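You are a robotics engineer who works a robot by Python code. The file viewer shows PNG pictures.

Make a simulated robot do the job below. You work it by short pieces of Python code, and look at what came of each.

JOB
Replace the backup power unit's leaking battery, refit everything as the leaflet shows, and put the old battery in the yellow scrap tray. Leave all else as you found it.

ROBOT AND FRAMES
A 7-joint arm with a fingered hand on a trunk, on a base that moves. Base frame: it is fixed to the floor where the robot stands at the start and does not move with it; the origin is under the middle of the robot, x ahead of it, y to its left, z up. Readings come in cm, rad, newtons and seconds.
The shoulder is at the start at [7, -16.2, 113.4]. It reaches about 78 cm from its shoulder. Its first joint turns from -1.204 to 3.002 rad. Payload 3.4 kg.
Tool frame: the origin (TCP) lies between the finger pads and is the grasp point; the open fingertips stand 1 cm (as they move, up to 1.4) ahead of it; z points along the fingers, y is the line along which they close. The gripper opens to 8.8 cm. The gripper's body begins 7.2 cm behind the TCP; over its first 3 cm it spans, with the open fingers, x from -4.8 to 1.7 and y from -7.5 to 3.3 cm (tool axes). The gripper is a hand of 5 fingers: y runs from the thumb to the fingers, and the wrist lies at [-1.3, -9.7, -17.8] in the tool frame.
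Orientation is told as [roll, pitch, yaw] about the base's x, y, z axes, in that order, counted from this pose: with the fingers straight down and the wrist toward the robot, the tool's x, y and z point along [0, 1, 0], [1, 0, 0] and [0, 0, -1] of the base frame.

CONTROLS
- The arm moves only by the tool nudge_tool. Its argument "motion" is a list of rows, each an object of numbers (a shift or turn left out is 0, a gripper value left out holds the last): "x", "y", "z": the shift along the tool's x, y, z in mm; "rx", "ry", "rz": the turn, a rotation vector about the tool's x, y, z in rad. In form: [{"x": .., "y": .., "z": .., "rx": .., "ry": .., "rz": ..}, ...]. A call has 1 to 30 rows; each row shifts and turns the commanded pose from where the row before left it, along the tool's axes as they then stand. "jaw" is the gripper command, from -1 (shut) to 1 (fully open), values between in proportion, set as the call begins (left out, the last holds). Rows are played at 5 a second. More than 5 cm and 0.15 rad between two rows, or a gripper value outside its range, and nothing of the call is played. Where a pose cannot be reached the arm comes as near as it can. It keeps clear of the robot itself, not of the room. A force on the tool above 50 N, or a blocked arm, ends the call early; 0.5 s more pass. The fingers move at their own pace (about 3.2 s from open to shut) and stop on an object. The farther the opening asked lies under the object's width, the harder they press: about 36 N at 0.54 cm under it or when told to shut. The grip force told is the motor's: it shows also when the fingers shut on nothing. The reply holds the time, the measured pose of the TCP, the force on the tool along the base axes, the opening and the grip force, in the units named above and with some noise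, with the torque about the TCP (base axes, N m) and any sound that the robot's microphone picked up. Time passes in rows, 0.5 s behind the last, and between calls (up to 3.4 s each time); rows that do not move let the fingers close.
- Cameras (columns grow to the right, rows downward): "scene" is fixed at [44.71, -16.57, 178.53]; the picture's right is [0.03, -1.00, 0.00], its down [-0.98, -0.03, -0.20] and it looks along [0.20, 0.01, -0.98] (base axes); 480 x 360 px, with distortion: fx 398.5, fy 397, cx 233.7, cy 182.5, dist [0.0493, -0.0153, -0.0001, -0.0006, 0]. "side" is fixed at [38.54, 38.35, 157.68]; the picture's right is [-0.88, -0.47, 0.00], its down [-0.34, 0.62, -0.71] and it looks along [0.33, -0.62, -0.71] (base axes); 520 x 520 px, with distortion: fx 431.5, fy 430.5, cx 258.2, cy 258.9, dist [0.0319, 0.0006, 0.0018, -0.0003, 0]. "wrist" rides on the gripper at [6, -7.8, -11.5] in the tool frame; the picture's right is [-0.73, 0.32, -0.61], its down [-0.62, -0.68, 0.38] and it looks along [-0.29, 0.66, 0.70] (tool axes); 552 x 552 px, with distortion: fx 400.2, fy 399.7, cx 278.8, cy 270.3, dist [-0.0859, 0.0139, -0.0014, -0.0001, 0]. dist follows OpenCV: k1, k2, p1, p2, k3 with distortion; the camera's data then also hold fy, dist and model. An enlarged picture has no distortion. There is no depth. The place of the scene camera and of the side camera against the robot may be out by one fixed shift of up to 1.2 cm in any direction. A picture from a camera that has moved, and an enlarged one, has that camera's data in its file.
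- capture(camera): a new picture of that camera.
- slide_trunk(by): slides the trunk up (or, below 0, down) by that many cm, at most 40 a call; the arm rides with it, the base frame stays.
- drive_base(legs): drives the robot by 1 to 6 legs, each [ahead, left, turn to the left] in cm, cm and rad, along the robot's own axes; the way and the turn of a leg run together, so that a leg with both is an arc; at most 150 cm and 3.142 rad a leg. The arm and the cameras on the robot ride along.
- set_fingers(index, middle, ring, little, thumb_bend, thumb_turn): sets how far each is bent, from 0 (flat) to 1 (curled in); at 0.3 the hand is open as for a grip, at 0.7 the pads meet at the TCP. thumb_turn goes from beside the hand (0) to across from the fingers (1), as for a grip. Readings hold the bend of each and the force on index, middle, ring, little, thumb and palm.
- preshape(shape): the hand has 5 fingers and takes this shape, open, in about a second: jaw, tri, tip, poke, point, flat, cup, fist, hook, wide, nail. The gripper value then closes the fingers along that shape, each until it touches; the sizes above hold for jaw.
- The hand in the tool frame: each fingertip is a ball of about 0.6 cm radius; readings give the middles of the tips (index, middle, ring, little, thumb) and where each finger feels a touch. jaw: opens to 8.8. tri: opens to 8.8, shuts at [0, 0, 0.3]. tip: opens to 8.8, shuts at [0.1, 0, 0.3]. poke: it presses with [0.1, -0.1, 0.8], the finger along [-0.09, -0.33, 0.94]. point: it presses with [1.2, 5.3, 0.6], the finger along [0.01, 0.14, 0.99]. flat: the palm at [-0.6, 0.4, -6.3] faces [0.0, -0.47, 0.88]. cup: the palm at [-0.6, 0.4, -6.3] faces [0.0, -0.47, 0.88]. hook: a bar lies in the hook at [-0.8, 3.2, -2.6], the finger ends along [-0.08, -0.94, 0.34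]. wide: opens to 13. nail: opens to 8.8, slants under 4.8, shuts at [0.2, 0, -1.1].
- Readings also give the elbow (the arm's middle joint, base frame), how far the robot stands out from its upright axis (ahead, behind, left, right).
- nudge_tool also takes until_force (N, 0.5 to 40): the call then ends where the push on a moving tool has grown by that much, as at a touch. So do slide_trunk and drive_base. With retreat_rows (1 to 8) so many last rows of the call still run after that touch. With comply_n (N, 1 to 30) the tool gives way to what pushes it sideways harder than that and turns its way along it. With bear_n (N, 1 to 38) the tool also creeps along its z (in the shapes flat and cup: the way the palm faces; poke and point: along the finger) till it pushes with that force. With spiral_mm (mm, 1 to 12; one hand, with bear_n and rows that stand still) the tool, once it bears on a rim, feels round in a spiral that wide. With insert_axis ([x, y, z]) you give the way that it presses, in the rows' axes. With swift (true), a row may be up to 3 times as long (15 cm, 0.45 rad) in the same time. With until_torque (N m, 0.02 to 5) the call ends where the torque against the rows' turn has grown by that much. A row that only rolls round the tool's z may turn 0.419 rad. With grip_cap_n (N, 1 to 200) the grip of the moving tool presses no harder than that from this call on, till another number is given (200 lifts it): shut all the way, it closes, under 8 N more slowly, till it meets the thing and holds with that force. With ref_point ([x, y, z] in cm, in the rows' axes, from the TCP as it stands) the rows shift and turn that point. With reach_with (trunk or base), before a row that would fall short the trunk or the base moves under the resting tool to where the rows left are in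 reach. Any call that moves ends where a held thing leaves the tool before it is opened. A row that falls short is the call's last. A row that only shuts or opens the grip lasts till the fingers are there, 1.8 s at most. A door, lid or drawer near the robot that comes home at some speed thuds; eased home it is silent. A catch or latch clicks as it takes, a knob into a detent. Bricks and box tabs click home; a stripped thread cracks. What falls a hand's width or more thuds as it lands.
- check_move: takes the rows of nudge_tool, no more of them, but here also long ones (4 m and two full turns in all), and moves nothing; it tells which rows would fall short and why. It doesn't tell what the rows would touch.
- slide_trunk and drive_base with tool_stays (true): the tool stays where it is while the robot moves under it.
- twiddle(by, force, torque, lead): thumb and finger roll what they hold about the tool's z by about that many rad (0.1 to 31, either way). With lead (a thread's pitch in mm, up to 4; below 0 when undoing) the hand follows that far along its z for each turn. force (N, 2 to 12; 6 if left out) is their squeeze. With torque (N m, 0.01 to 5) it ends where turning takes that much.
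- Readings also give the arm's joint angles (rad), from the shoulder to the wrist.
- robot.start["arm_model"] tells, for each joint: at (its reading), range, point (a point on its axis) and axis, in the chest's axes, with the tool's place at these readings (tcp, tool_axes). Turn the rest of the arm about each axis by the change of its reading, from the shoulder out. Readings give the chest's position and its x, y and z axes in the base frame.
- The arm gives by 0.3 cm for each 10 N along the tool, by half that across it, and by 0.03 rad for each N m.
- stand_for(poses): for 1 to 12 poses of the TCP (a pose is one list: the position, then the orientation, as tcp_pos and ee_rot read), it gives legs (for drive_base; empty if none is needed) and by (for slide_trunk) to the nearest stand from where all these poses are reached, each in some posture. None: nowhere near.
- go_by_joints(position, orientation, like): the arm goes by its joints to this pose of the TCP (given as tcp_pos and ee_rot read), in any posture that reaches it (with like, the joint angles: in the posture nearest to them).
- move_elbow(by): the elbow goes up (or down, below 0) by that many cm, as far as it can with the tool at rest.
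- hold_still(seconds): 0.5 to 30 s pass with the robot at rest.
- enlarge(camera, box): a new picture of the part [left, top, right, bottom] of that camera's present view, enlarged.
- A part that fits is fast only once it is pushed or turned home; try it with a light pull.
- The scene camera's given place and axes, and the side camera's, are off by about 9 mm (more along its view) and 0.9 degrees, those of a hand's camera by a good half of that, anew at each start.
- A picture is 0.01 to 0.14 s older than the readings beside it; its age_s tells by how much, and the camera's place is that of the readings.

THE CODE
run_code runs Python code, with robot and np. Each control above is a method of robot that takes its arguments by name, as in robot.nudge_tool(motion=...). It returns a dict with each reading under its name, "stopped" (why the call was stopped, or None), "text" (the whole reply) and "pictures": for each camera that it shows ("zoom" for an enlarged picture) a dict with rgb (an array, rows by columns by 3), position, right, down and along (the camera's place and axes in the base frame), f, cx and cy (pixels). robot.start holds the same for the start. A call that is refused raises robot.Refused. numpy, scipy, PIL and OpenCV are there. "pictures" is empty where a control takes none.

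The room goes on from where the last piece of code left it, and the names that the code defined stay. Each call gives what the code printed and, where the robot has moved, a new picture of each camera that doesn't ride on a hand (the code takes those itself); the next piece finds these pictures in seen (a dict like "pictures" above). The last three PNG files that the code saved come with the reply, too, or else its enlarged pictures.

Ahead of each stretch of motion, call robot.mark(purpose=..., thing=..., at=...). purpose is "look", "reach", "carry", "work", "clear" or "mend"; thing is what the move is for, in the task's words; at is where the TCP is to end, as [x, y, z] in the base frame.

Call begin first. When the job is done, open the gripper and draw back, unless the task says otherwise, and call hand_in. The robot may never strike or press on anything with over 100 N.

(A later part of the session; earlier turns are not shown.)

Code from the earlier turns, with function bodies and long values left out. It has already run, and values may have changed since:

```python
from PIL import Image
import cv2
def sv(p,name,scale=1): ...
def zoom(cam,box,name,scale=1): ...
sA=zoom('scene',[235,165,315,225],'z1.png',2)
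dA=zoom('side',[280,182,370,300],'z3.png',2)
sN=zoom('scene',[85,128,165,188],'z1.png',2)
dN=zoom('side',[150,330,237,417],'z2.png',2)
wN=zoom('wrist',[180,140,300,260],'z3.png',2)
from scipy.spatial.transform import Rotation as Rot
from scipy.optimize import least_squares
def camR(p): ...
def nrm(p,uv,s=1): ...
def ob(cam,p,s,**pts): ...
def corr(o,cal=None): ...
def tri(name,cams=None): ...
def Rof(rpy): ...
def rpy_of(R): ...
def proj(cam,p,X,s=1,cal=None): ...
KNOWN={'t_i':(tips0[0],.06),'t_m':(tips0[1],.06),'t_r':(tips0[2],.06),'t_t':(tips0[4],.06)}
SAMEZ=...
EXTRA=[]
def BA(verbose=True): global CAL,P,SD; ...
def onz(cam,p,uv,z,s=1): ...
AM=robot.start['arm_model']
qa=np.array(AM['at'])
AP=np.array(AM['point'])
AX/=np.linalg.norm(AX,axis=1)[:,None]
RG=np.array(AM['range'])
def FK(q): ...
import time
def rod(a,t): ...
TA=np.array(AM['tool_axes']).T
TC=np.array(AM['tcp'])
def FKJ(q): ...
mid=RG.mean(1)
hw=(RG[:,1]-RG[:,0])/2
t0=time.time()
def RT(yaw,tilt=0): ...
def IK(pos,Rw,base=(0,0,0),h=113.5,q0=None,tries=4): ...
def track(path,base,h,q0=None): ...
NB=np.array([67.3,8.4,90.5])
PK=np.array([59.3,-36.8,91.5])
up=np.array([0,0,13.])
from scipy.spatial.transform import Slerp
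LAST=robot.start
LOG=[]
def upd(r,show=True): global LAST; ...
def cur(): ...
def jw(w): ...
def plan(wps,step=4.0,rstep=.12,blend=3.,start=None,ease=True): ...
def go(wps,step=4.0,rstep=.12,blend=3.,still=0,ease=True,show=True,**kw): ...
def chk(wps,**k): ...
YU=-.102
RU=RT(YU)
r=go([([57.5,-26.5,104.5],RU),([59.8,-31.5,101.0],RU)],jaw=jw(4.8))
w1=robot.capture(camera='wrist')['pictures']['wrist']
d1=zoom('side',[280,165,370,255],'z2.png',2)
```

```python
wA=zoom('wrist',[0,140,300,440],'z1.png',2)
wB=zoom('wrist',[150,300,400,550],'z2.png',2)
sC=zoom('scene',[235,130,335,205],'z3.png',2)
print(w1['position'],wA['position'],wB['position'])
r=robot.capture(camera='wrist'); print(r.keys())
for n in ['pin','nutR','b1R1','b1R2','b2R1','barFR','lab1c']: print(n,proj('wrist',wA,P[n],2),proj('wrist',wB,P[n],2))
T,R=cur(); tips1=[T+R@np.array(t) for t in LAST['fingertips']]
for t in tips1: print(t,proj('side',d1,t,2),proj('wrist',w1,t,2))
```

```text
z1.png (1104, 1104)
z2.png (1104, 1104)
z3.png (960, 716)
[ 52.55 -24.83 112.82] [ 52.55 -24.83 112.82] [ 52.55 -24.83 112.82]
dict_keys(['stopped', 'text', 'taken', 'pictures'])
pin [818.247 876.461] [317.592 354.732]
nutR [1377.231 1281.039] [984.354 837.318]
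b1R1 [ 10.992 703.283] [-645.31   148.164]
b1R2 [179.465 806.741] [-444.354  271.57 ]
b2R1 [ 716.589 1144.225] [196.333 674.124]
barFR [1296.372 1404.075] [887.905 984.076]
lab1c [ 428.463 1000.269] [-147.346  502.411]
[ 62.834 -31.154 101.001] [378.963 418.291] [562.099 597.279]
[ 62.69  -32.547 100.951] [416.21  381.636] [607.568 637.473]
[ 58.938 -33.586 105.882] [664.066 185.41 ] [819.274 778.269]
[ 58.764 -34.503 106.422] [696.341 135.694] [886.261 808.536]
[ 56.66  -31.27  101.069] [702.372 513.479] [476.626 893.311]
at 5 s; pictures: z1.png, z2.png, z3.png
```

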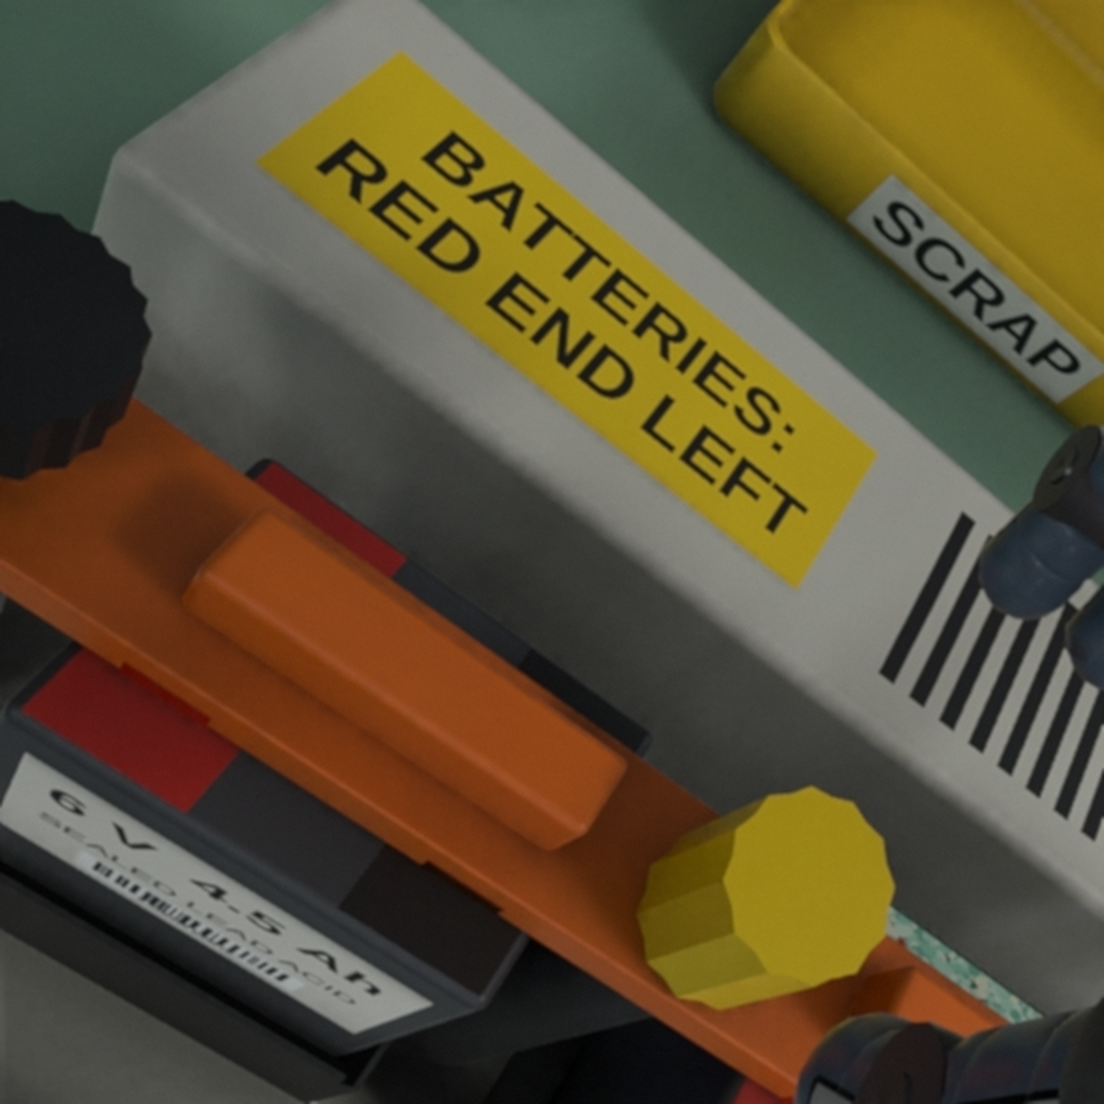

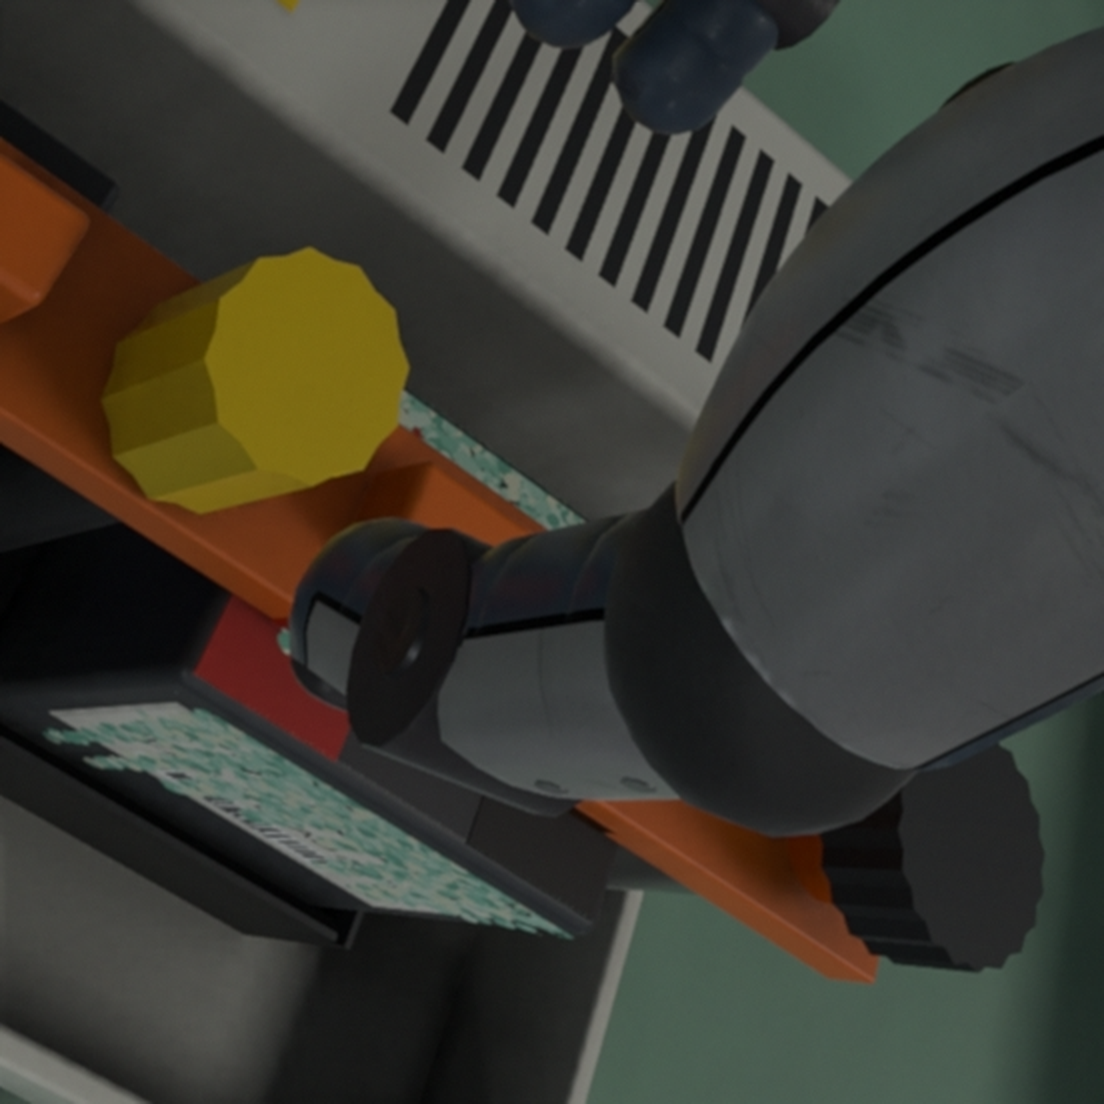

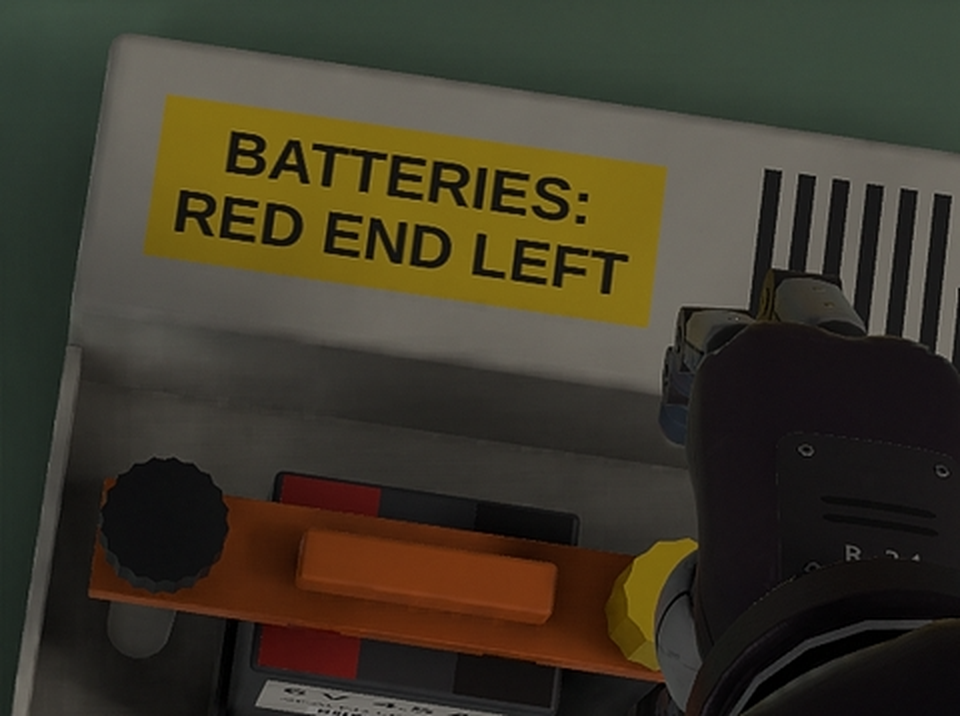

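```python
ob('wrist',wA,2,pin=(808,888),b1R1=(22,710),b1R2=(187,812),lab1a=(24,753),lab1c=(434,1003),Y1=(402,51),Y2=(877,455),Y3=(798,590),Y4=(258,161),v1=(962,512),v2=(879,674),b1R4=(274,463),b1R3=(407,557),b1B1=(340,906))
ob('wrist',wB,2,pin=(307,368),b2R1=(193,674),b2R2=(335,761),barFR=(874,981),nutR=(972,853),v2=(390,111))
ob('scene',sC,2,Y1=(166,95),Y2=(667,166),Y3=(648,327),Y4=(144,254),v1=(765,169))
ob('scene',sA,2,b1R4=(353,176),b1R3=(474,193),b1B1=(564,447))
ob('side',dA,2,Y2=(107,358),Y3=(232,413),v1=(142,307),v2=(290,371))
ob('wrist',w1,2,L4=(85,82),L8=(251,235),t1_i=(555,598),t1_m=(606,638),t1_t=(472,892))
ob('side',d1,2,t1_i=(380,413),t1_m=(421,372),t1_t=(699,510),pin=(521,619))
KNOWN.update(t1_i=(tips1[0],.07),t1_m=(tips1[1],.07),t1_t=(tips1[4],.07))
SAMEZ[2]+=['b1R3','b1R4','b1B1']; SAMEZ.append(['Y1','Y2','Y3','Y4','v1','v2'])
EXTRA.append(lambda D:((D['nutL']+D['nutR'])/2-D['pin'])[:2]/.04)
BA(['nutL','pin','nutR','barFL','barBL','barFR','b1R1','b1R2','b1R3','b1R4','b2R1','b2R2','nR1','nR2','nB1','nB2','Y1','Y2','t1_i','t1_m','t1_t'])
```

```text
cost 67.27159738725267 rms 0.7038360777206317
scene [ 0.695 -0.114  1.343] [-0.115  0.097 -0.53 ]
side [0.316 0.098 0.921] [-0.383 -0.163 -0.08 ]
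wrist [ 0.114 -0.869  0.162] [-0.138 -0.058 -0.368]
  out side barFL [1.12  4.016]
  out side t_t [-0.243 -5.164]
nutL [ 60.999 -20.574  96.725] [0.053 0.054 0.068]
pin [ 59.817 -31.748  96.815] [0.048 0.054 0.07 ]
nutR [ 58.573 -42.864  96.736] [0.058 0.076 0.067]
barFL [ 59.814 -19.073  94.185] [0.061 0.058 0.078]
barBL [ 62.384 -19.31   94.152] [0.057 0.056 0.072]
barFR [ 57.235 -44.102  94.144] [0.057 0.083 0.072]
b1R1 [ 58.517 -22.933  93.008] [0.052 0.048 0.064]
b1R2 [ 58.296 -25.126  93.01 ] [0.051 0.049 0.065]
b1R3 [ 62.685 -25.574  93.011] [0.058 0.051 0.069]
b1R4 [ 62.896 -23.39   93.008] [0.059 0.051 0.069]
b2R1 [ 57.386 -33.461  93.007] [0.052 0.058 0.067]
b2R2 [ 57.181 -35.662  93.001] [0.053 0.062 0.067]
nR1 [71.396  8.019 92.023] [0.09  0.056 0.08 ]
nR2 [68.662  4.546 92.035] [0.082 0.055 0.078]
nB1 [66.178 12.085 92.039] [0.086 0.055 0.078]
nB2 [63.493  8.643 92.03 ] [0.078 0.052 0.076]
Y1 [ 72.52  -20.505  90.572] [0.076 0.058 0.077]
Y2 [ 71.247 -32.406  90.565] [0.07  0.067 0.075]
t1_i [ 62.797 -31.097 100.984] [0.046 0.051 0.052]
t1_m [ 62.646 -32.546 101.006] [0.047 0.05  0.055]
t1_t [ 56.697 -31.265 101.024] [0.041 0.048 0.057]
at 5 s; pictures: none, as the robot has not moved
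```

```python
PIN=np.array([59.80,-31.72,96.8]);NL=P['nutL'].copy();NR=P['nutR'].copy()
r=go([([59.82,-31.71,96.25],RU)],step=2.5,jaw=jw(3.8))
w=robot.capture(camera='wrist')['pictures']['wrist']
if np.linalg.norm(cur()[0]-[59.82,-31.71,96.15])<.35 and max(r['finger forces'][:2])<1:
    r=upd(robot.nudge_tool(motion=[{'x':0}],jaw=-1,grip_cap_n=20))
wz=zoom('wrist',[170,290,350,470],'z1.png',1.5)
dz=zoom('side',[280,175,370,265],'z2.png',1.5)
```

```text
time: 6.3 | tcp_pos: [59.72, -31.81, 96.11] | ee_rot: [-0.001, -0.003, -0.1] | force: [-1.3, -0.2, 0.0] | wrist_torque: [-0.01, -0.02, 0.03] | width: 3.81 | grip_force: 0.1 | bend: [0.53, 0.53, 0.95, 0.96, 0.52, 1.0] | finger forces: [0.0, 0.0, 0.0, 0.0, 0.1, 0.1] | fingertips: [[0.7, 2.5, 0.35], [-0.7, 2.55, 0.33], [-2.06, -0.61, -4.68], [-3.03, -0.63, -5.21], [0.08, -2.58, 0.25]] | joint angles: [1.941, 0.977, -2.119, 1.508, 1.349, -0.829, 0.764] | joints allow a turn about the tool's z of: [1.396, -1.222]
time: 8.1 | tcp_pos: [59.75, -31.83, 96.07] | ee_rot: [-0.001, -0.003, -0.1] | force: [0.8, -0.6, 0.4] | mean force: [0.35, -0.07, -0.08] | wrist_torque: [0.01, -0.01, 0.0] | width: 1.98 | grip_force: 14.1 | bend: [0.62, 0.62, 0.98, 1.0, 0.6, 1.0] | finger forces: [5.5, 5.5, 0.0, 0.0, 11.3, 0.0] | fingertips: [[0.82, 1.55, 0.26], [-0.77, 1.48, 0.27], [-2.12, -0.58, -5.1], [-2.98, -0.7, -5.63], [0.01, -1.65, 0.22]] | touch: [[0.62, 1.23, 0.3], [-0.58, 1.16, 0.26], -, -, [0.03, -1.19, 0.14]] | joint angles: [1.941, 0.977, -2.119, 1.508, 1.349, -0.829, 0.766] | joints allow a turn about the tool's z of: [1.396, -1.222]
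z1.png (828, 828)
z2.png (780, 780)
at 8 s; pictures: scene, side, z1.png, z2.png
```

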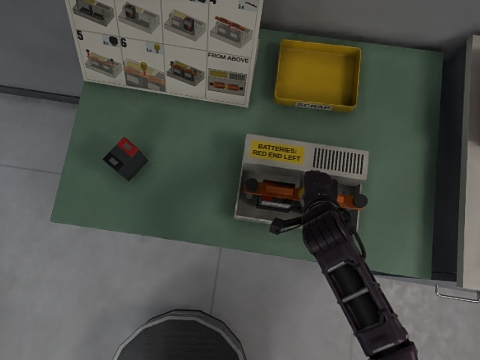

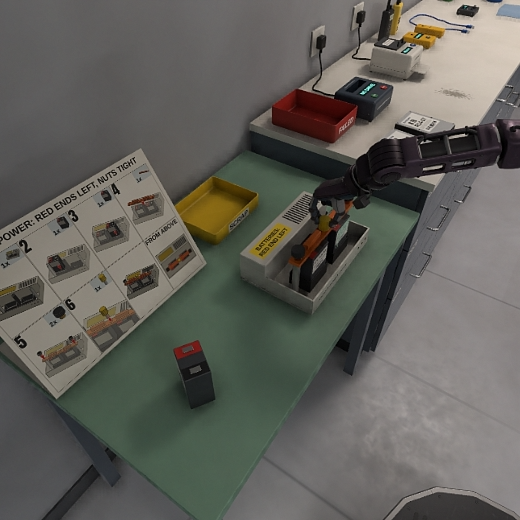

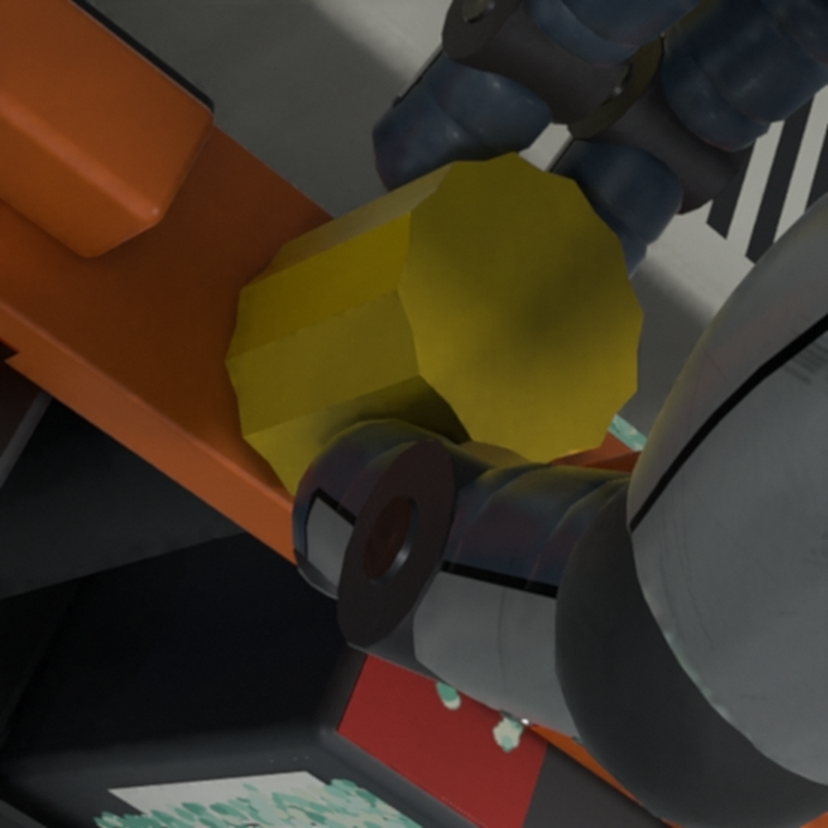

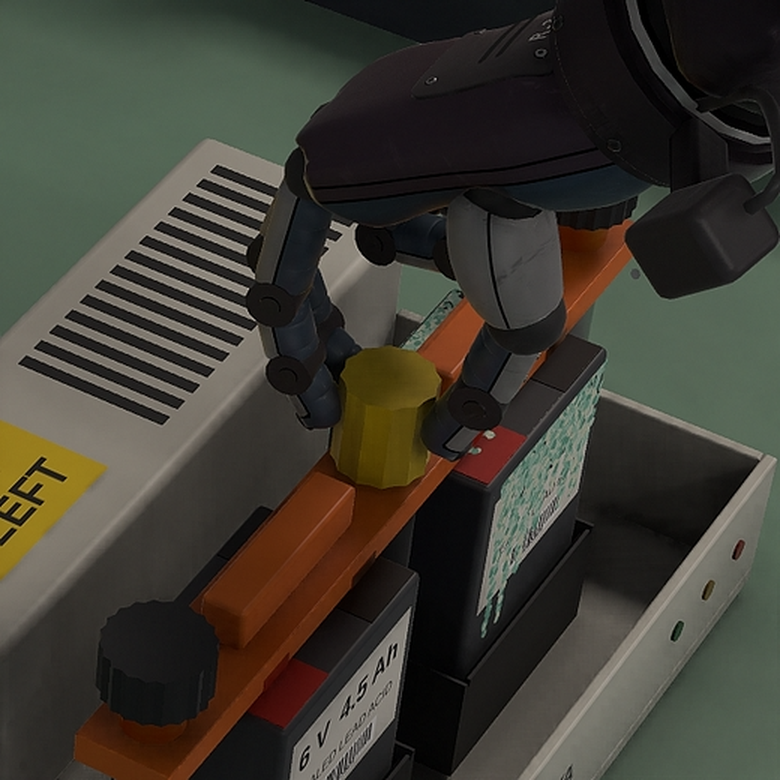

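```python
PINGRIP=cur(); wPinSeat=wz
ob('wrist',wz,1.5,pin=(523,309),b2R1=(338,733))
robot.mark(purpose='work',thing='yellow plug',at=[59.8,-31.8,100.1])
r=upd(robot.nudge_tool(motion=[{'z':-d} for d in (1,2,2,3,3,4,5,5,5,5,5)],until_force=16))
wz=zoom('wrist',[150,290,350,490],'z1.png',1.5)
dz=zoom('side',[280,175,370,265],'z2.png',1.5)
```

```text
time: 10.7 | tcp_pos: [59.84, -31.67, 100.17] | ee_rot: [-0.001, -0.003, -0.1] | force: [0.1, 0.3, 0.0] | wrist_torque: [0.0, -0.02, 0.01] | width: 1.8 | grip_force: 14.5 | bend: [0.62, 0.63, 1.0, 1.0, 0.6, 1.0] | finger forces: [6.7, 7.8, 0.0, 0.1, 12.5, 0.0] | fingertips: [[0.82, 1.55, 0.26], [-0.68, 1.34, 0.3], [-2.09, -0.42, -5.46], [-3.13, -0.45, -5.88], [0.01, -1.65, 0.22]] | touch: [[0.69, 1.22, 0.3], [-0.43, 1.11, 0.42], -, -, [0.06, -1.15, 0.24]] | joint angles: [2.005, 0.977, -2.073, 1.496, 1.412, -0.92, 0.702] | joints allow a turn about the tool's z of: [1.396, -1.222] | heard: pop
z1.png (828, 828)
z2.png (780, 780)
at 11 s; pictures: scene, side, z1.png, z2.png
```

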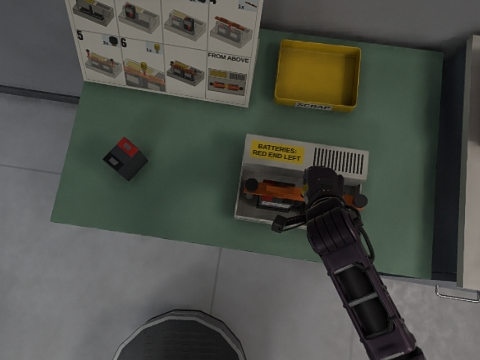

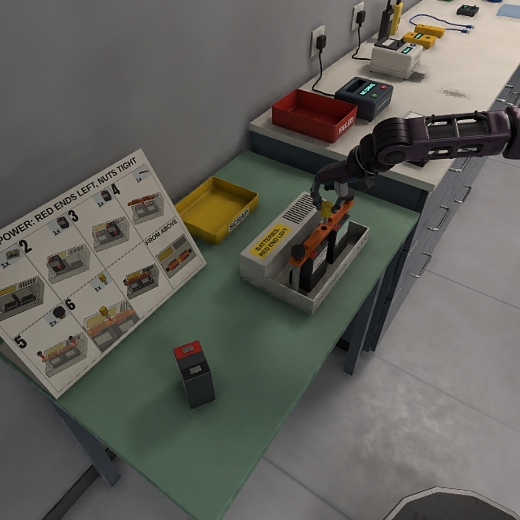

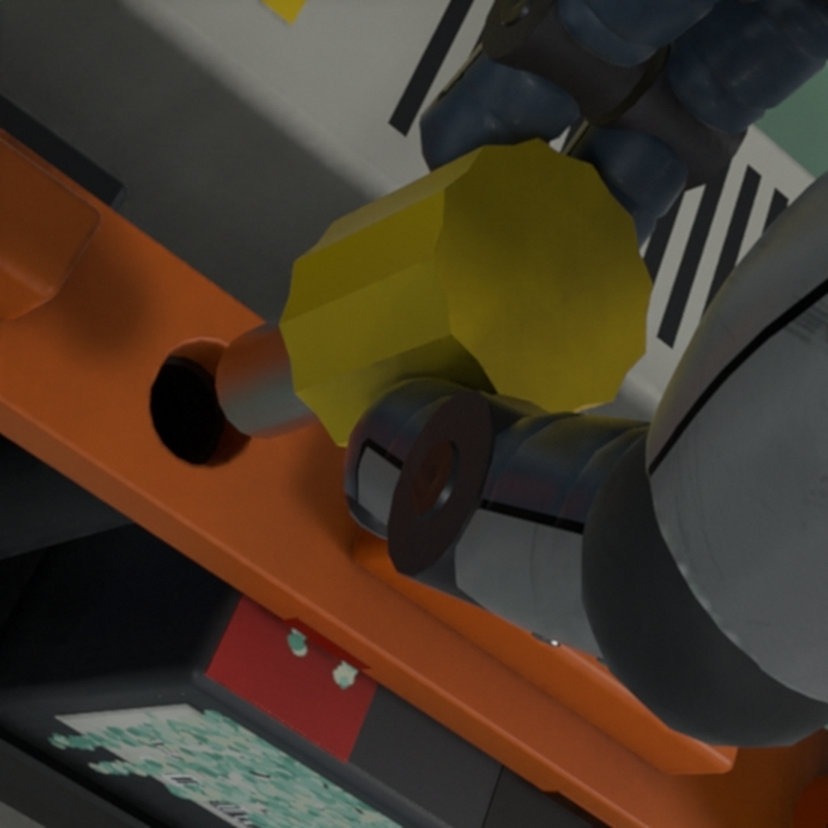

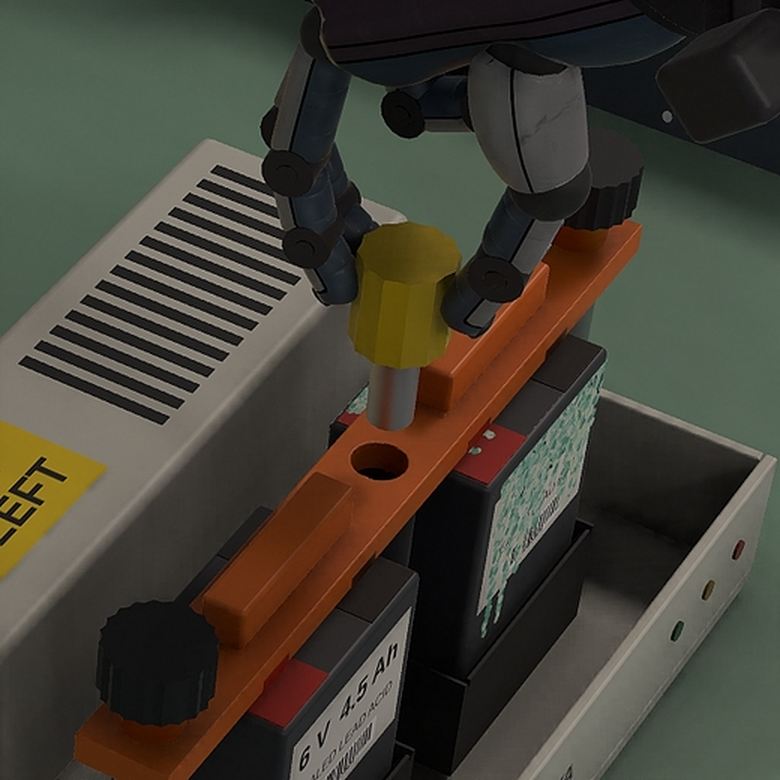

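```python
def ray(cam,p,uv,s):
    C,R=corr(dict(cam=cam,C=np.array(p['position'],float),R=camR(p))); d=R@np.r_[nrm(p,uv,s),1]; return C,d/np.linalg.norm(d)
def tri2(*views):
    A=np.zeros((3,3));b=np.zeros(3);L=[]
    for v in views:
        C,d=ray(*v); M=np.eye(3)-np.outer(d,d);A+=M;b+=M@C;L.append((M,C))
    X=np.linalg.solve(A,b); return X,np.round([np.linalg.norm(M@(X-C)) for M,C in L],3)
ob('wrist',wz,1.5,b2R1=(206,672),b2R2=(347,762),v2=(388,124))
BA(['nutL','pin','nutR'])
a=tri2(('wrist',wz,(543,277),1.5),('side',dz,(409,253),1.5));b=tri2(('wrist',wz,(262,382),1.5),('side',dz,(391,415),1.5))
print(a,b,a[0]-b[0], onz('side',dz,(380,461),94.2,1.5))
def circ(c,r,ax=(0,0,1),n=48):
    ax=np.array(ax,float)/np.linalg.norm(ax);u=np.cross(ax,[1,0,.01]);u/=np.linalg.norm(u);v=np.cross(ax,u)
    return [np.array(c)+r*(np.cos(t)*u+np.sin(t)*v) for t in np.linspace(0,2*np.pi,n)]
def overlay(cam,p,curves,name,s=2,gain=1.5):
    im=cv2.resize(np.clip(np.asarray(p['rgb'])*float(gain),0,255).astype('uint8'),None,fx=s,fy=s,interpolation=cv2.INTER_CUBIC)
    for c in curves:
        pts=np.array([proj(cam,p,X,s) for X in c]); cv2.polylines(im,[np.round(pts*16).astype('int32')],False,(0,255,255),1,cv2.LINE_AA,4)
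    Image.fromarray(im).save(name)
def plugm(top,ax=(0,0,1)):
    ax=np.array(ax,float)/np.linalg.norm(ax); return [circ(top,1.2,ax),circ(top-2.6*ax,1.2,ax),circ(top-5.0*ax,.55,ax)]
overlay('wrist',wz,plugm(a[0]),'z1.png');overlay('side',dz,plugm(a[0]),'z2.png')
```

```text
cost 70.34997422788754 rms 0.6998067654464506
scene [ 0.713 -0.17   1.362] [-0.159  0.076 -0.548]
side [0.303 0.077 0.933] [-0.409 -0.153 -0.115]
wrist [ 0.135 -0.871  0.151] [-0.156 -0.083 -0.393]
  out side barFL [1.112 4.034]
  out side t_t [-0.229 -5.128]
nutL [ 60.994 -20.564  96.717] [0.052 0.053 0.067]
pin [ 59.817 -31.738  96.8  ] [0.047 0.051 0.065]
nutR [ 58.575 -42.85   96.728] [0.057 0.073 0.067]
(array([ 59.71 , -31.508, 100.922]), array([0.028, 0.028])) (array([ 59.608, -31.468,  95.93 ]), array([0.029, 0.029])) [ 0.102 -0.04   4.992] [ 59.742 -31.623  94.2  ]
at 11 s; pictures: z1.png, z2.png
```

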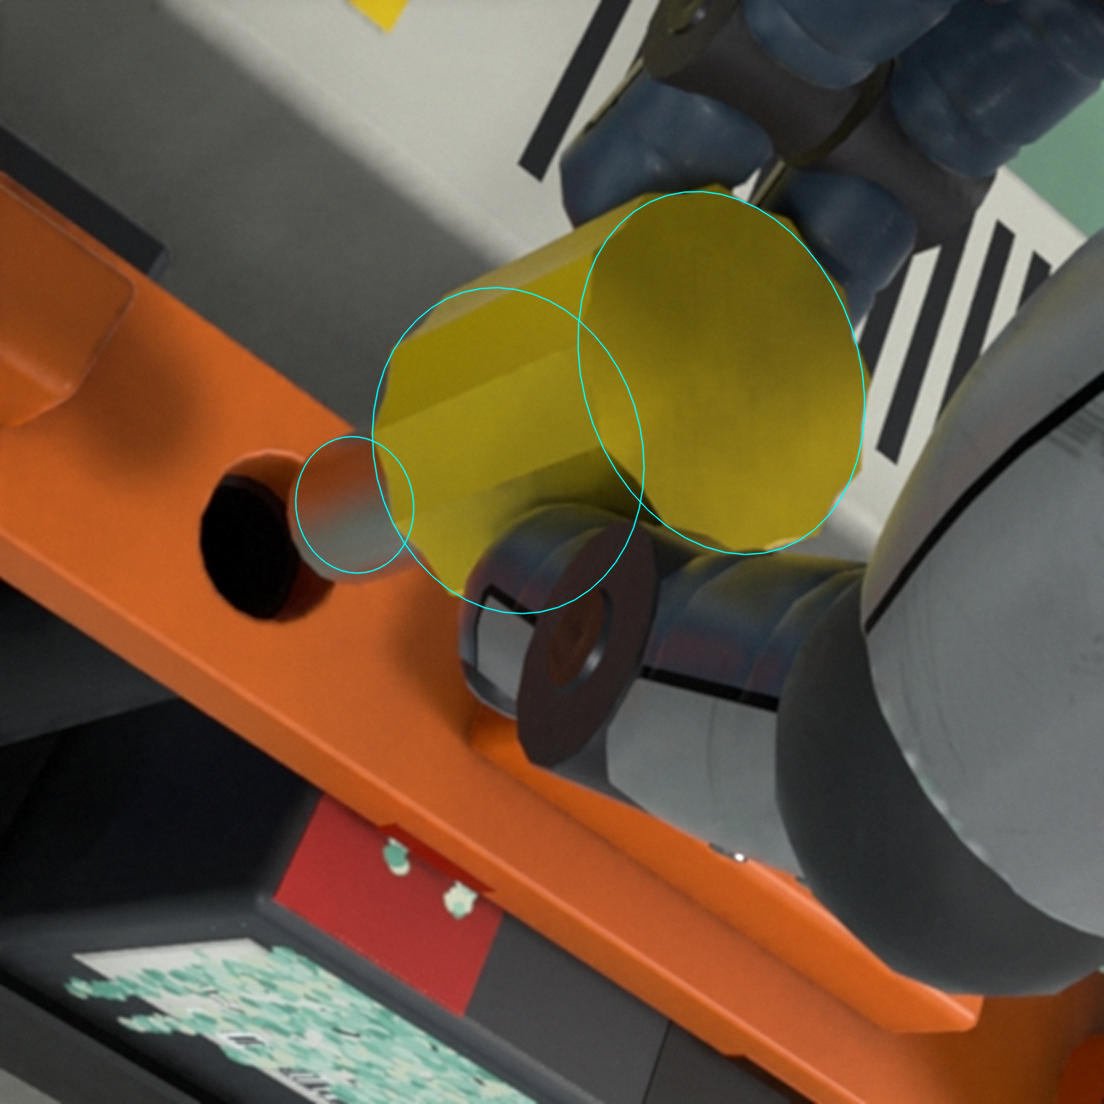

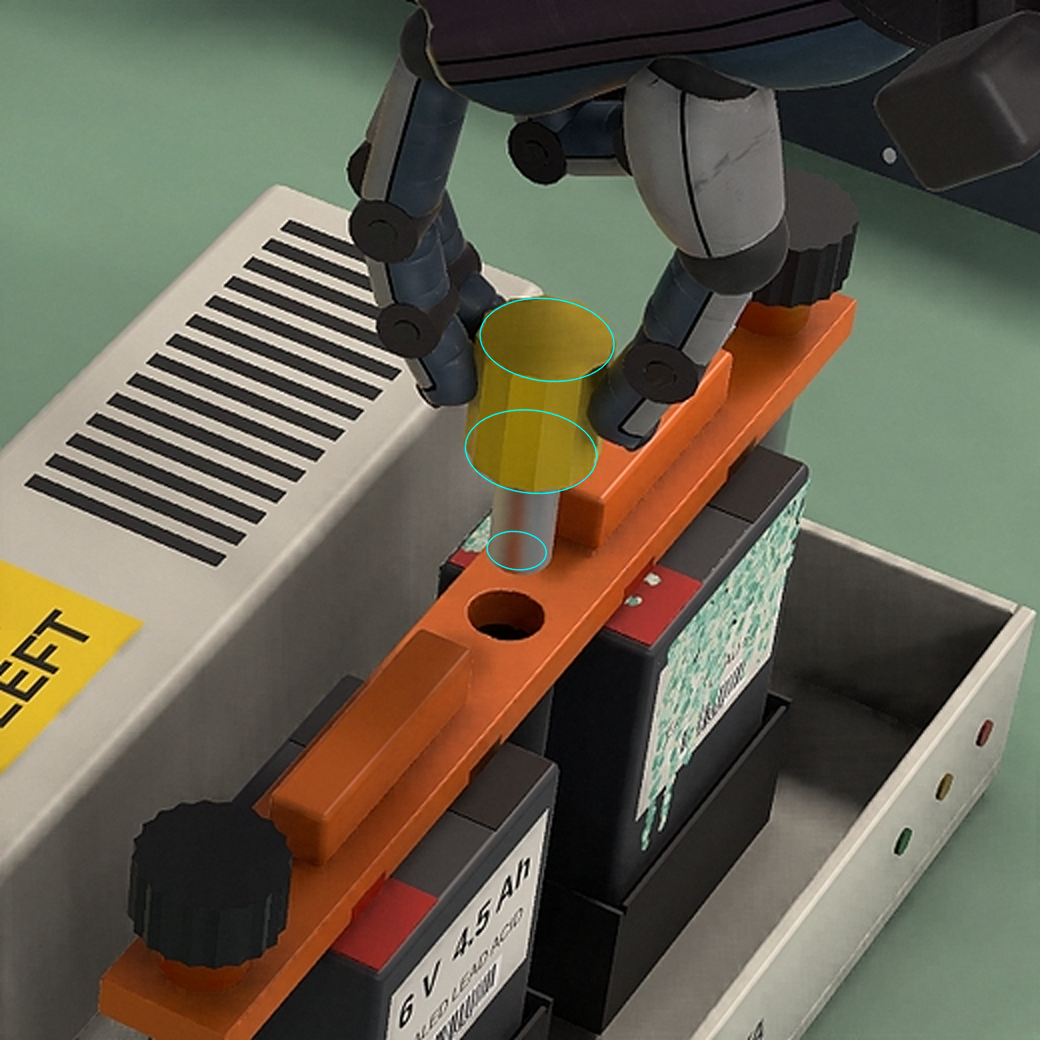

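```python
PLUGSPOT=np.array([70.,-6.,86.25])
wps=[([61.5,-29.5,102.5],RU),([68.5,-12,99],RU),([70,-6,92],RU),([70,-6,87.2],RU)]
chk(wps+[(PLUGSPOT,RU)])
robot.mark(purpose='carry',thing='yellow plug',at=list(PLUGSPOT))
r=go(wps,step=3.5)
r=upd(robot.nudge_tool(motion=[{'z':1.5}]*3+[{'z':.8}]*12,until_force=2))
def zat(cam,X,half,name=None,s=1.5):
    full=robot.capture(camera=cam)['pictures'][cam]; u,v=proj(cam,full,X); H,W=full['rgb'].shape[:2]; hy=half*H/W
    u=np.clip(u,half,W-half);v=np.clip(v,hy,H-hy)
    p=robot.enlarge(camera=cam,box=[int(u-half),int(v-hy),int(u+half),int(v+hy)])['pictures']['zoom']
    if name: overlay(cam,p,[],name,s)
    return p
T,R=cur()
wz=zat('wrist',T-[0,0,1.5],100,'z1.png');dz=zat('side',T-[0,0,1.5],43,'z2.png')
```

```text
every row is in reach
fingertips at the last pose, as now bent (base frame): [[71.6, -5.4, 85.8], [71.4, -6.9, 85.8], [69.4, -8.1, 91.6], [69.3, -9.1, 92.0], [68.4, -5.9, 85.9]]
time: 13.6 | tcp_pos: [70.06, -6.22, 87.11] | ee_rot: [-0.001, -0.003, -0.1] | force: [-0.5, 0.0, -0.2] | wrist_torque: [0.0, 0.0, -0.02] | width: 1.8 | grip_force: 13.8 | bend: [0.62, 0.63, 1.0, 1.0, 0.6, 1.0] | finger forces: [7.1, 6.6, 0.1, 0.0, 12.2, 0.0] | fingertips: [[0.65, 1.56, 0.21], [-0.75, 1.44, 0.35], [-2.11, -0.26, -5.49], [-3.13, -0.45, -5.88], [0.14, -1.57, 0.13]] | touch: [[0.55, 1.18, 0.33], [-0.52, 1.13, 0.29], -, -, [0.17, -1.25, 0.19]] | joint angles: [1.597, 0.148, -2.072, 0.819, 1.368, -0.794, 1.018] | joints allow a turn about the tool's z of: [0.524, -0.698]
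time: 15.7 | tcp_pos: [70.08, -5.95, 86.45] | ee_rot: [-0.001, -0.003, -0.1] | force: [-0.2, -0.6, 0.5] | wrist_torque: [0.02, -0.01, -0.01] | width: 1.84 | grip_force: 15.8 | bend: [0.62, 0.62, 1.0, 1.0, 0.6, 1.0] | finger forces: [7.7, 8.2, 0.1, 0.1, 14.1, 0.0] | fingertips: [[0.65, 1.56, 0.21], [-0.76, 1.41, 0.19], [-2.11, -0.26, -5.49], [-3.13, -0.45, -5.88], [-0.14, -1.56, 0.18]] | touch: [[0.6, 1.16, 0.36], [-0.58, 1.17, 0.3], -, -, [0.02, -1.24, 0.15]] | joint angles: [1.581, 0.14, -2.07, 0.803, 1.36, -0.789, 1.018] | joints allow a turn about the tool's z of: [0.524, -0.524] | stopped in row 8: the force on the tool changed by as much as was asked; the commanded pose now lies on the row's line, as far along as the tool got
at 16 s; pictures: scene, side, z1.png, z2.png
```

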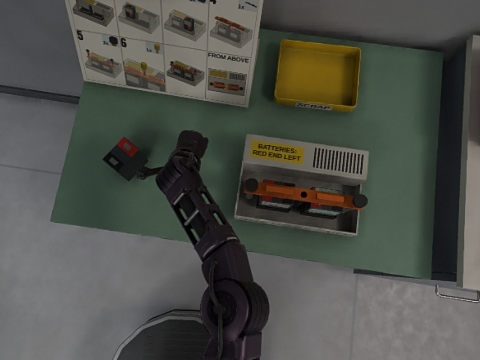

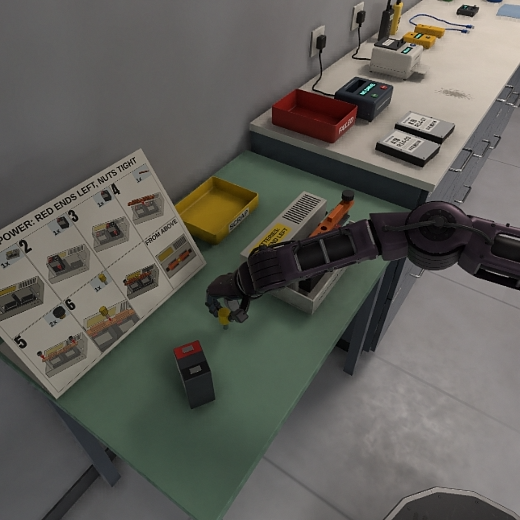

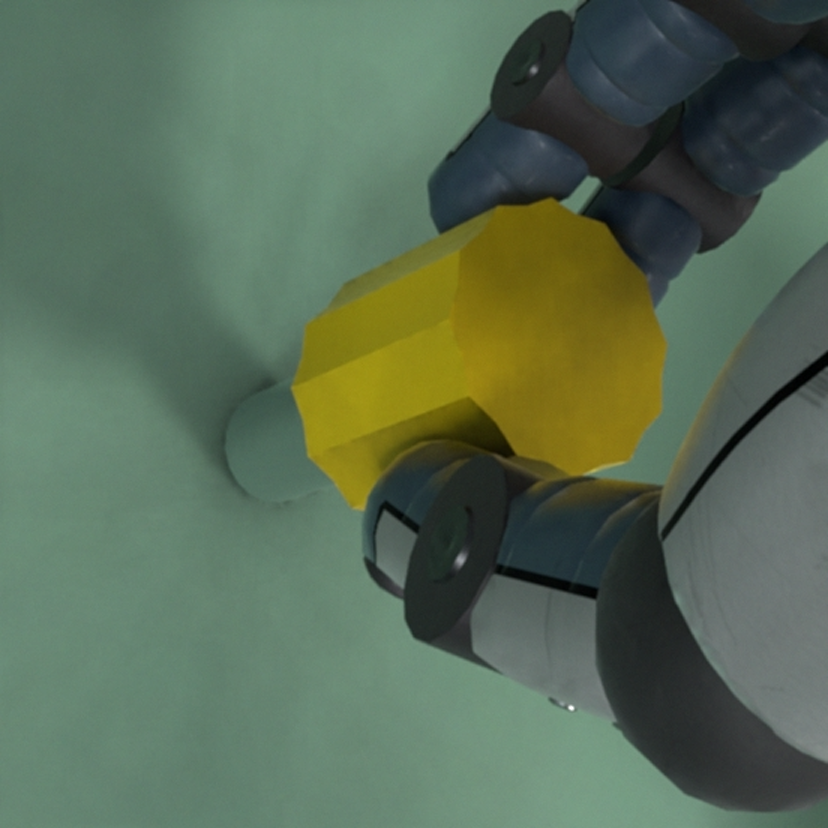

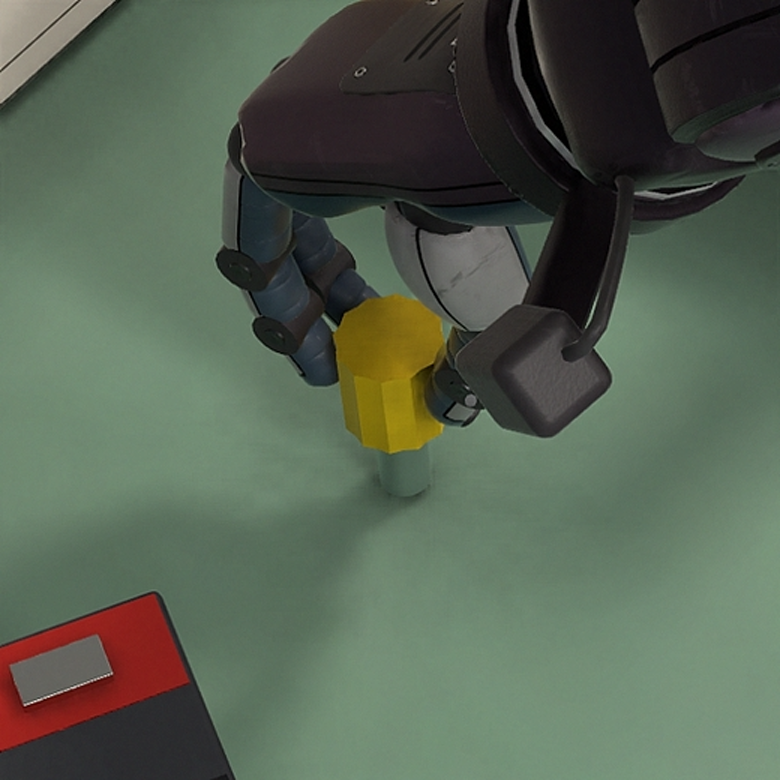

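```python
a=tri2(('wrist',wz,(558,338),1.5),('side',dz,(389,337),1.5));b=tri2(('wrist',wz,(274,445),1.5),('side',dz,(405,475),1.5))
print(a,b,a[0]-b[0])
print(tri2(('scene',sN,(522,640),2),('side',dN,(781,834),2),('wrist',wN,(216,913),2)))
print(LAST['chest position'])
```

```text
(array([69.597, -5.275, 88.252]), array([0.047, 0.047])) (array([69.821, -5.616, 82.686]), array([0.094, 0.094])) [-0.224  0.341  5.566]
(array([63.225,  8.664, 82.143]), array([0.024, 0.039, 0.049]))
[0.23, -0.15, 113.2]
at 16 s; pictures: none, as the robot has not moved
```

```python
PLUGSET=cur()
robot.mark(purpose='clear',thing='yellow plug',at=[70,-6,92])
r=upd(robot.nudge_tool(motion=[{'x':0}],jaw=jw(4.2)))
wz=zat('wrist',T-[0,0,1.5],100,'z1.png')
r=go([([70,-6,91],RU),([67.5,-10,98],RU)],step=3.5)
sz=zat('scene',[70,-6,85],40,'z2.png',2);dz=zat('side',[70,-6,85],43,'z3.png')
```

```text
time: 17.2 | tcp_pos: [70.09, -5.96, 86.47] | ee_rot: [-0.001, -0.003, -0.1] | force: [0.3, -0.2, 0.5] | mean force: [-0.03, 0.21, 0.01] | wrist_torque: [-0.01, 0.0, -0.02] | width: 4.28 | grip_force: 0.0 | bend: [0.51, 0.5, 0.96, 0.97, 0.5, 1.0] | finger forces: [0.0, 0.0, 0.1, 0.0, 0.1, 0.0] | fingertips: [[0.75, 2.7, 0.25], [-0.75, 2.76, 0.4], [-2.1, -0.48, -4.74], [-3.13, -0.6, -5.32], [-0.06, -2.78, 0.23]] | joint angles: [1.583, 0.14, -2.07, 0.803, 1.36, -0.789, 1.018] | joints allow a turn about the tool's z of: [0.524, -0.524]
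time: 19.0 | tcp_pos: [67.64, -10.02, 98.13] | ee_rot: [-0.001, 0.004, -0.109] | force: [0.0, 0.7, -0.1] | wrist_torque: [0.01, -0.03, -0.04] | width: 4.28 | grip_force: 0.2 | bend: [0.51, 0.5, 0.95, 0.96, 0.5, 1.0] | finger forces: [0.0, 0.0, 0.0, 0.0, 0.0, 0.1] | fingertips: [[0.75, 2.7, 0.25], [-0.75, 2.76, 0.4], [-2.0, -0.64, -4.61], [-3.19, -0.7, -5.15], [-0.06, -2.78, 0.23]] | joint angles: [1.852, 0.351, -2.033, 1.14, 1.419, -0.96, 1.021] | joints allow a turn about the tool's z of: [0.873, -1.047]
at 19 s; pictures: scene, side, z1.png, z2.png, z3.png
```

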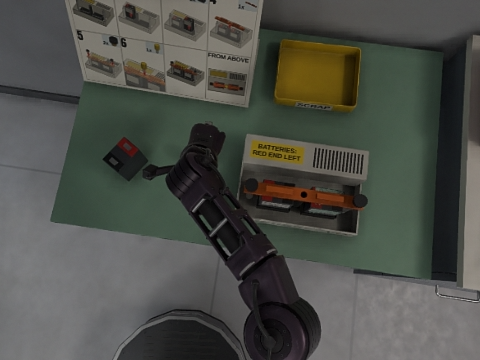

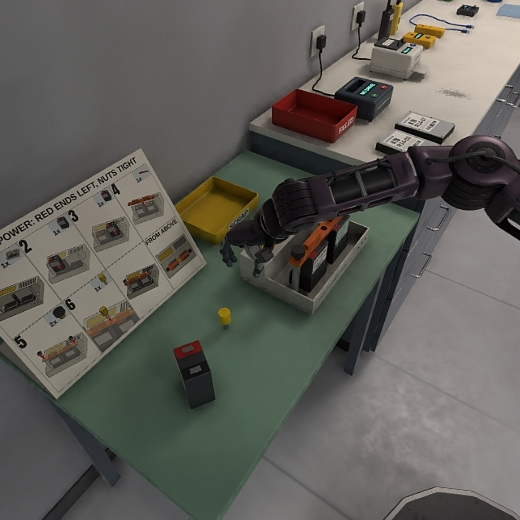

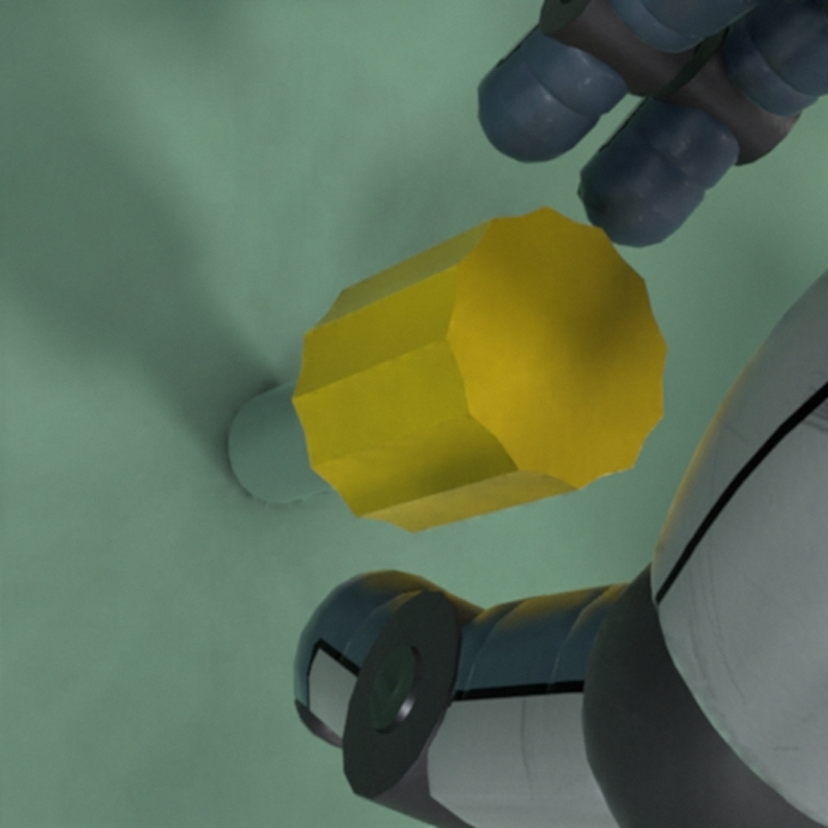

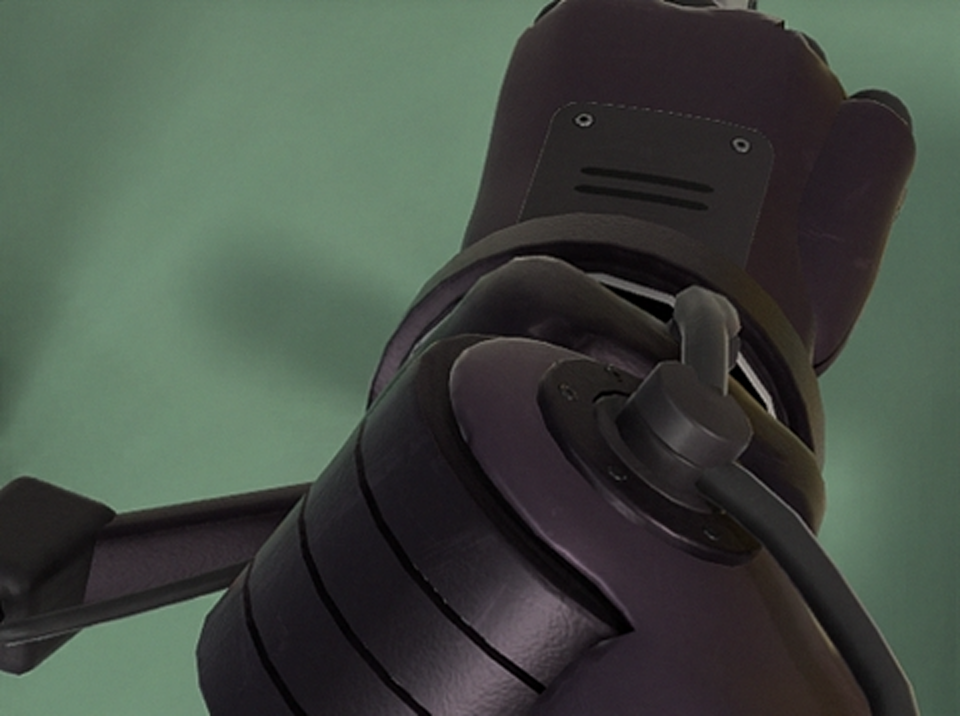

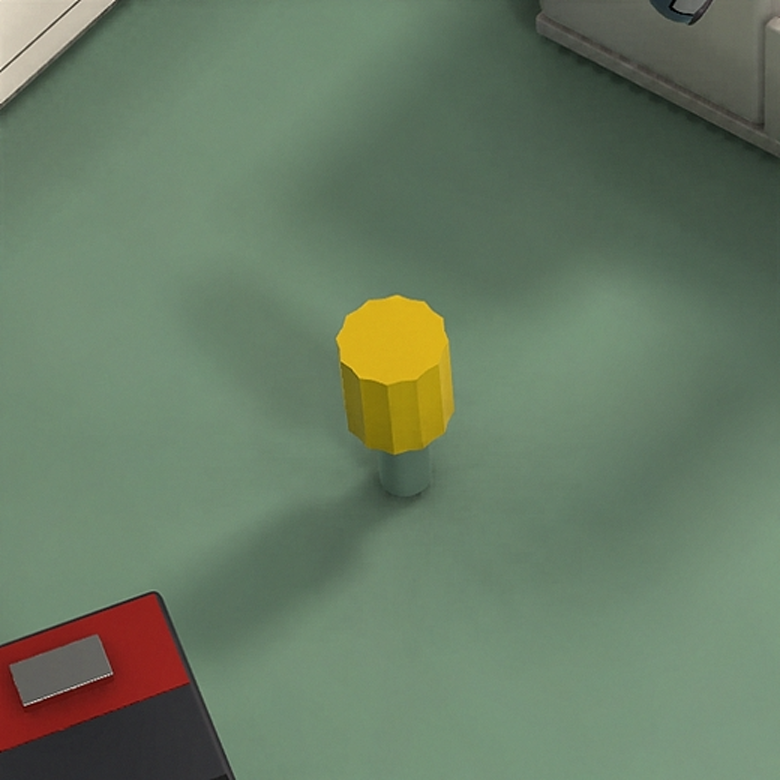

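```python
wPlugStand=wz; dPlugStand=dz
NL=P['nutL'].copy();NR=P['nutR'].copy()
robot.mark(purpose='reach',thing='left nut',at=[61,-20.6,96.25])
upd(robot.preshape(shape='tip'))
r=go([([64,-15,101.5],RU),([61.0,-20.6,101],RU),([60.98,-20.6,98.8],RU)],step=3,jaw=jw(4.4),still=2)
def nutm(top,ax=(0,0,1)):
    ax=np.array(ax,float)/np.linalg.norm(ax); top=np.array(top,float); return [circ(top,1.4,ax),circ(top-1.5*ax,1.4,ax),circ(top-2.5*ax,.8,ax)]
wz=zat('wrist',NL,110);dz=zat('side',NL+[0,0,1],43)
overlay('wrist',wz,nutm(NL),'z1.png');overlay('side',dz,nutm(NL),'z2.png')
```

```text
time: 19.9 | tcp_pos: [67.61, -10.05, 98.11] | ee_rot: [-0.001, 0.004, -0.109] | force: [0.2, 0.5, 0.3] | wrist_torque: [0.0, 0.0, -0.01] | width: 8.21 | grip_force: 0.0 | bend: [0.31, 0.91, 0.95, 0.96, 0.33, 0.97] | finger forces: [0.0, 0.0, 0.1, 0.0, 0.1, 0.0] | fingertips: [[-0.05, 4.93, 0.2], [-0.81, -0.33, -3.51], [-2.0, -0.64, -4.61], [-3.19, -0.7, -5.15], [0.03, -4.96, 0.05]] | joint angles: [1.852, 0.353, -2.033, 1.141, 1.419, -0.96, 1.021]
time: 22.1 | tcp_pos: [60.8, -20.72, 98.65] | ee_rot: [0.002, -0.005, -0.101] | force: [-0.4, -0.3, 1.1] | mean force: [0.13, -0.09, -0.38] | wrist_torque: [-0.03, 0.01, 0.02] | width: 4.26 | grip_force: 0.1 | bend: [0.5, 0.93, 0.95, 0.96, 0.51, 1.0] | finger forces: [0.2, 0.1, 0.1, 0.1, 0.1, 0.0] | fingertips: [[0.06, 2.74, 0.28], [-0.81, -0.34, -4.04], [-2.09, -0.55, -4.71], [-3.19, -0.7, -5.15], [0.01, -2.95, 0.34]] | joint angles: [1.977, 0.757, -2.086, 1.583, 1.293, -0.953, 1.061] | joints allow a turn about the tool's z of: [1.222, -1.571]
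at 22 s; pictures: scene, side, z1.png, z2.png
```

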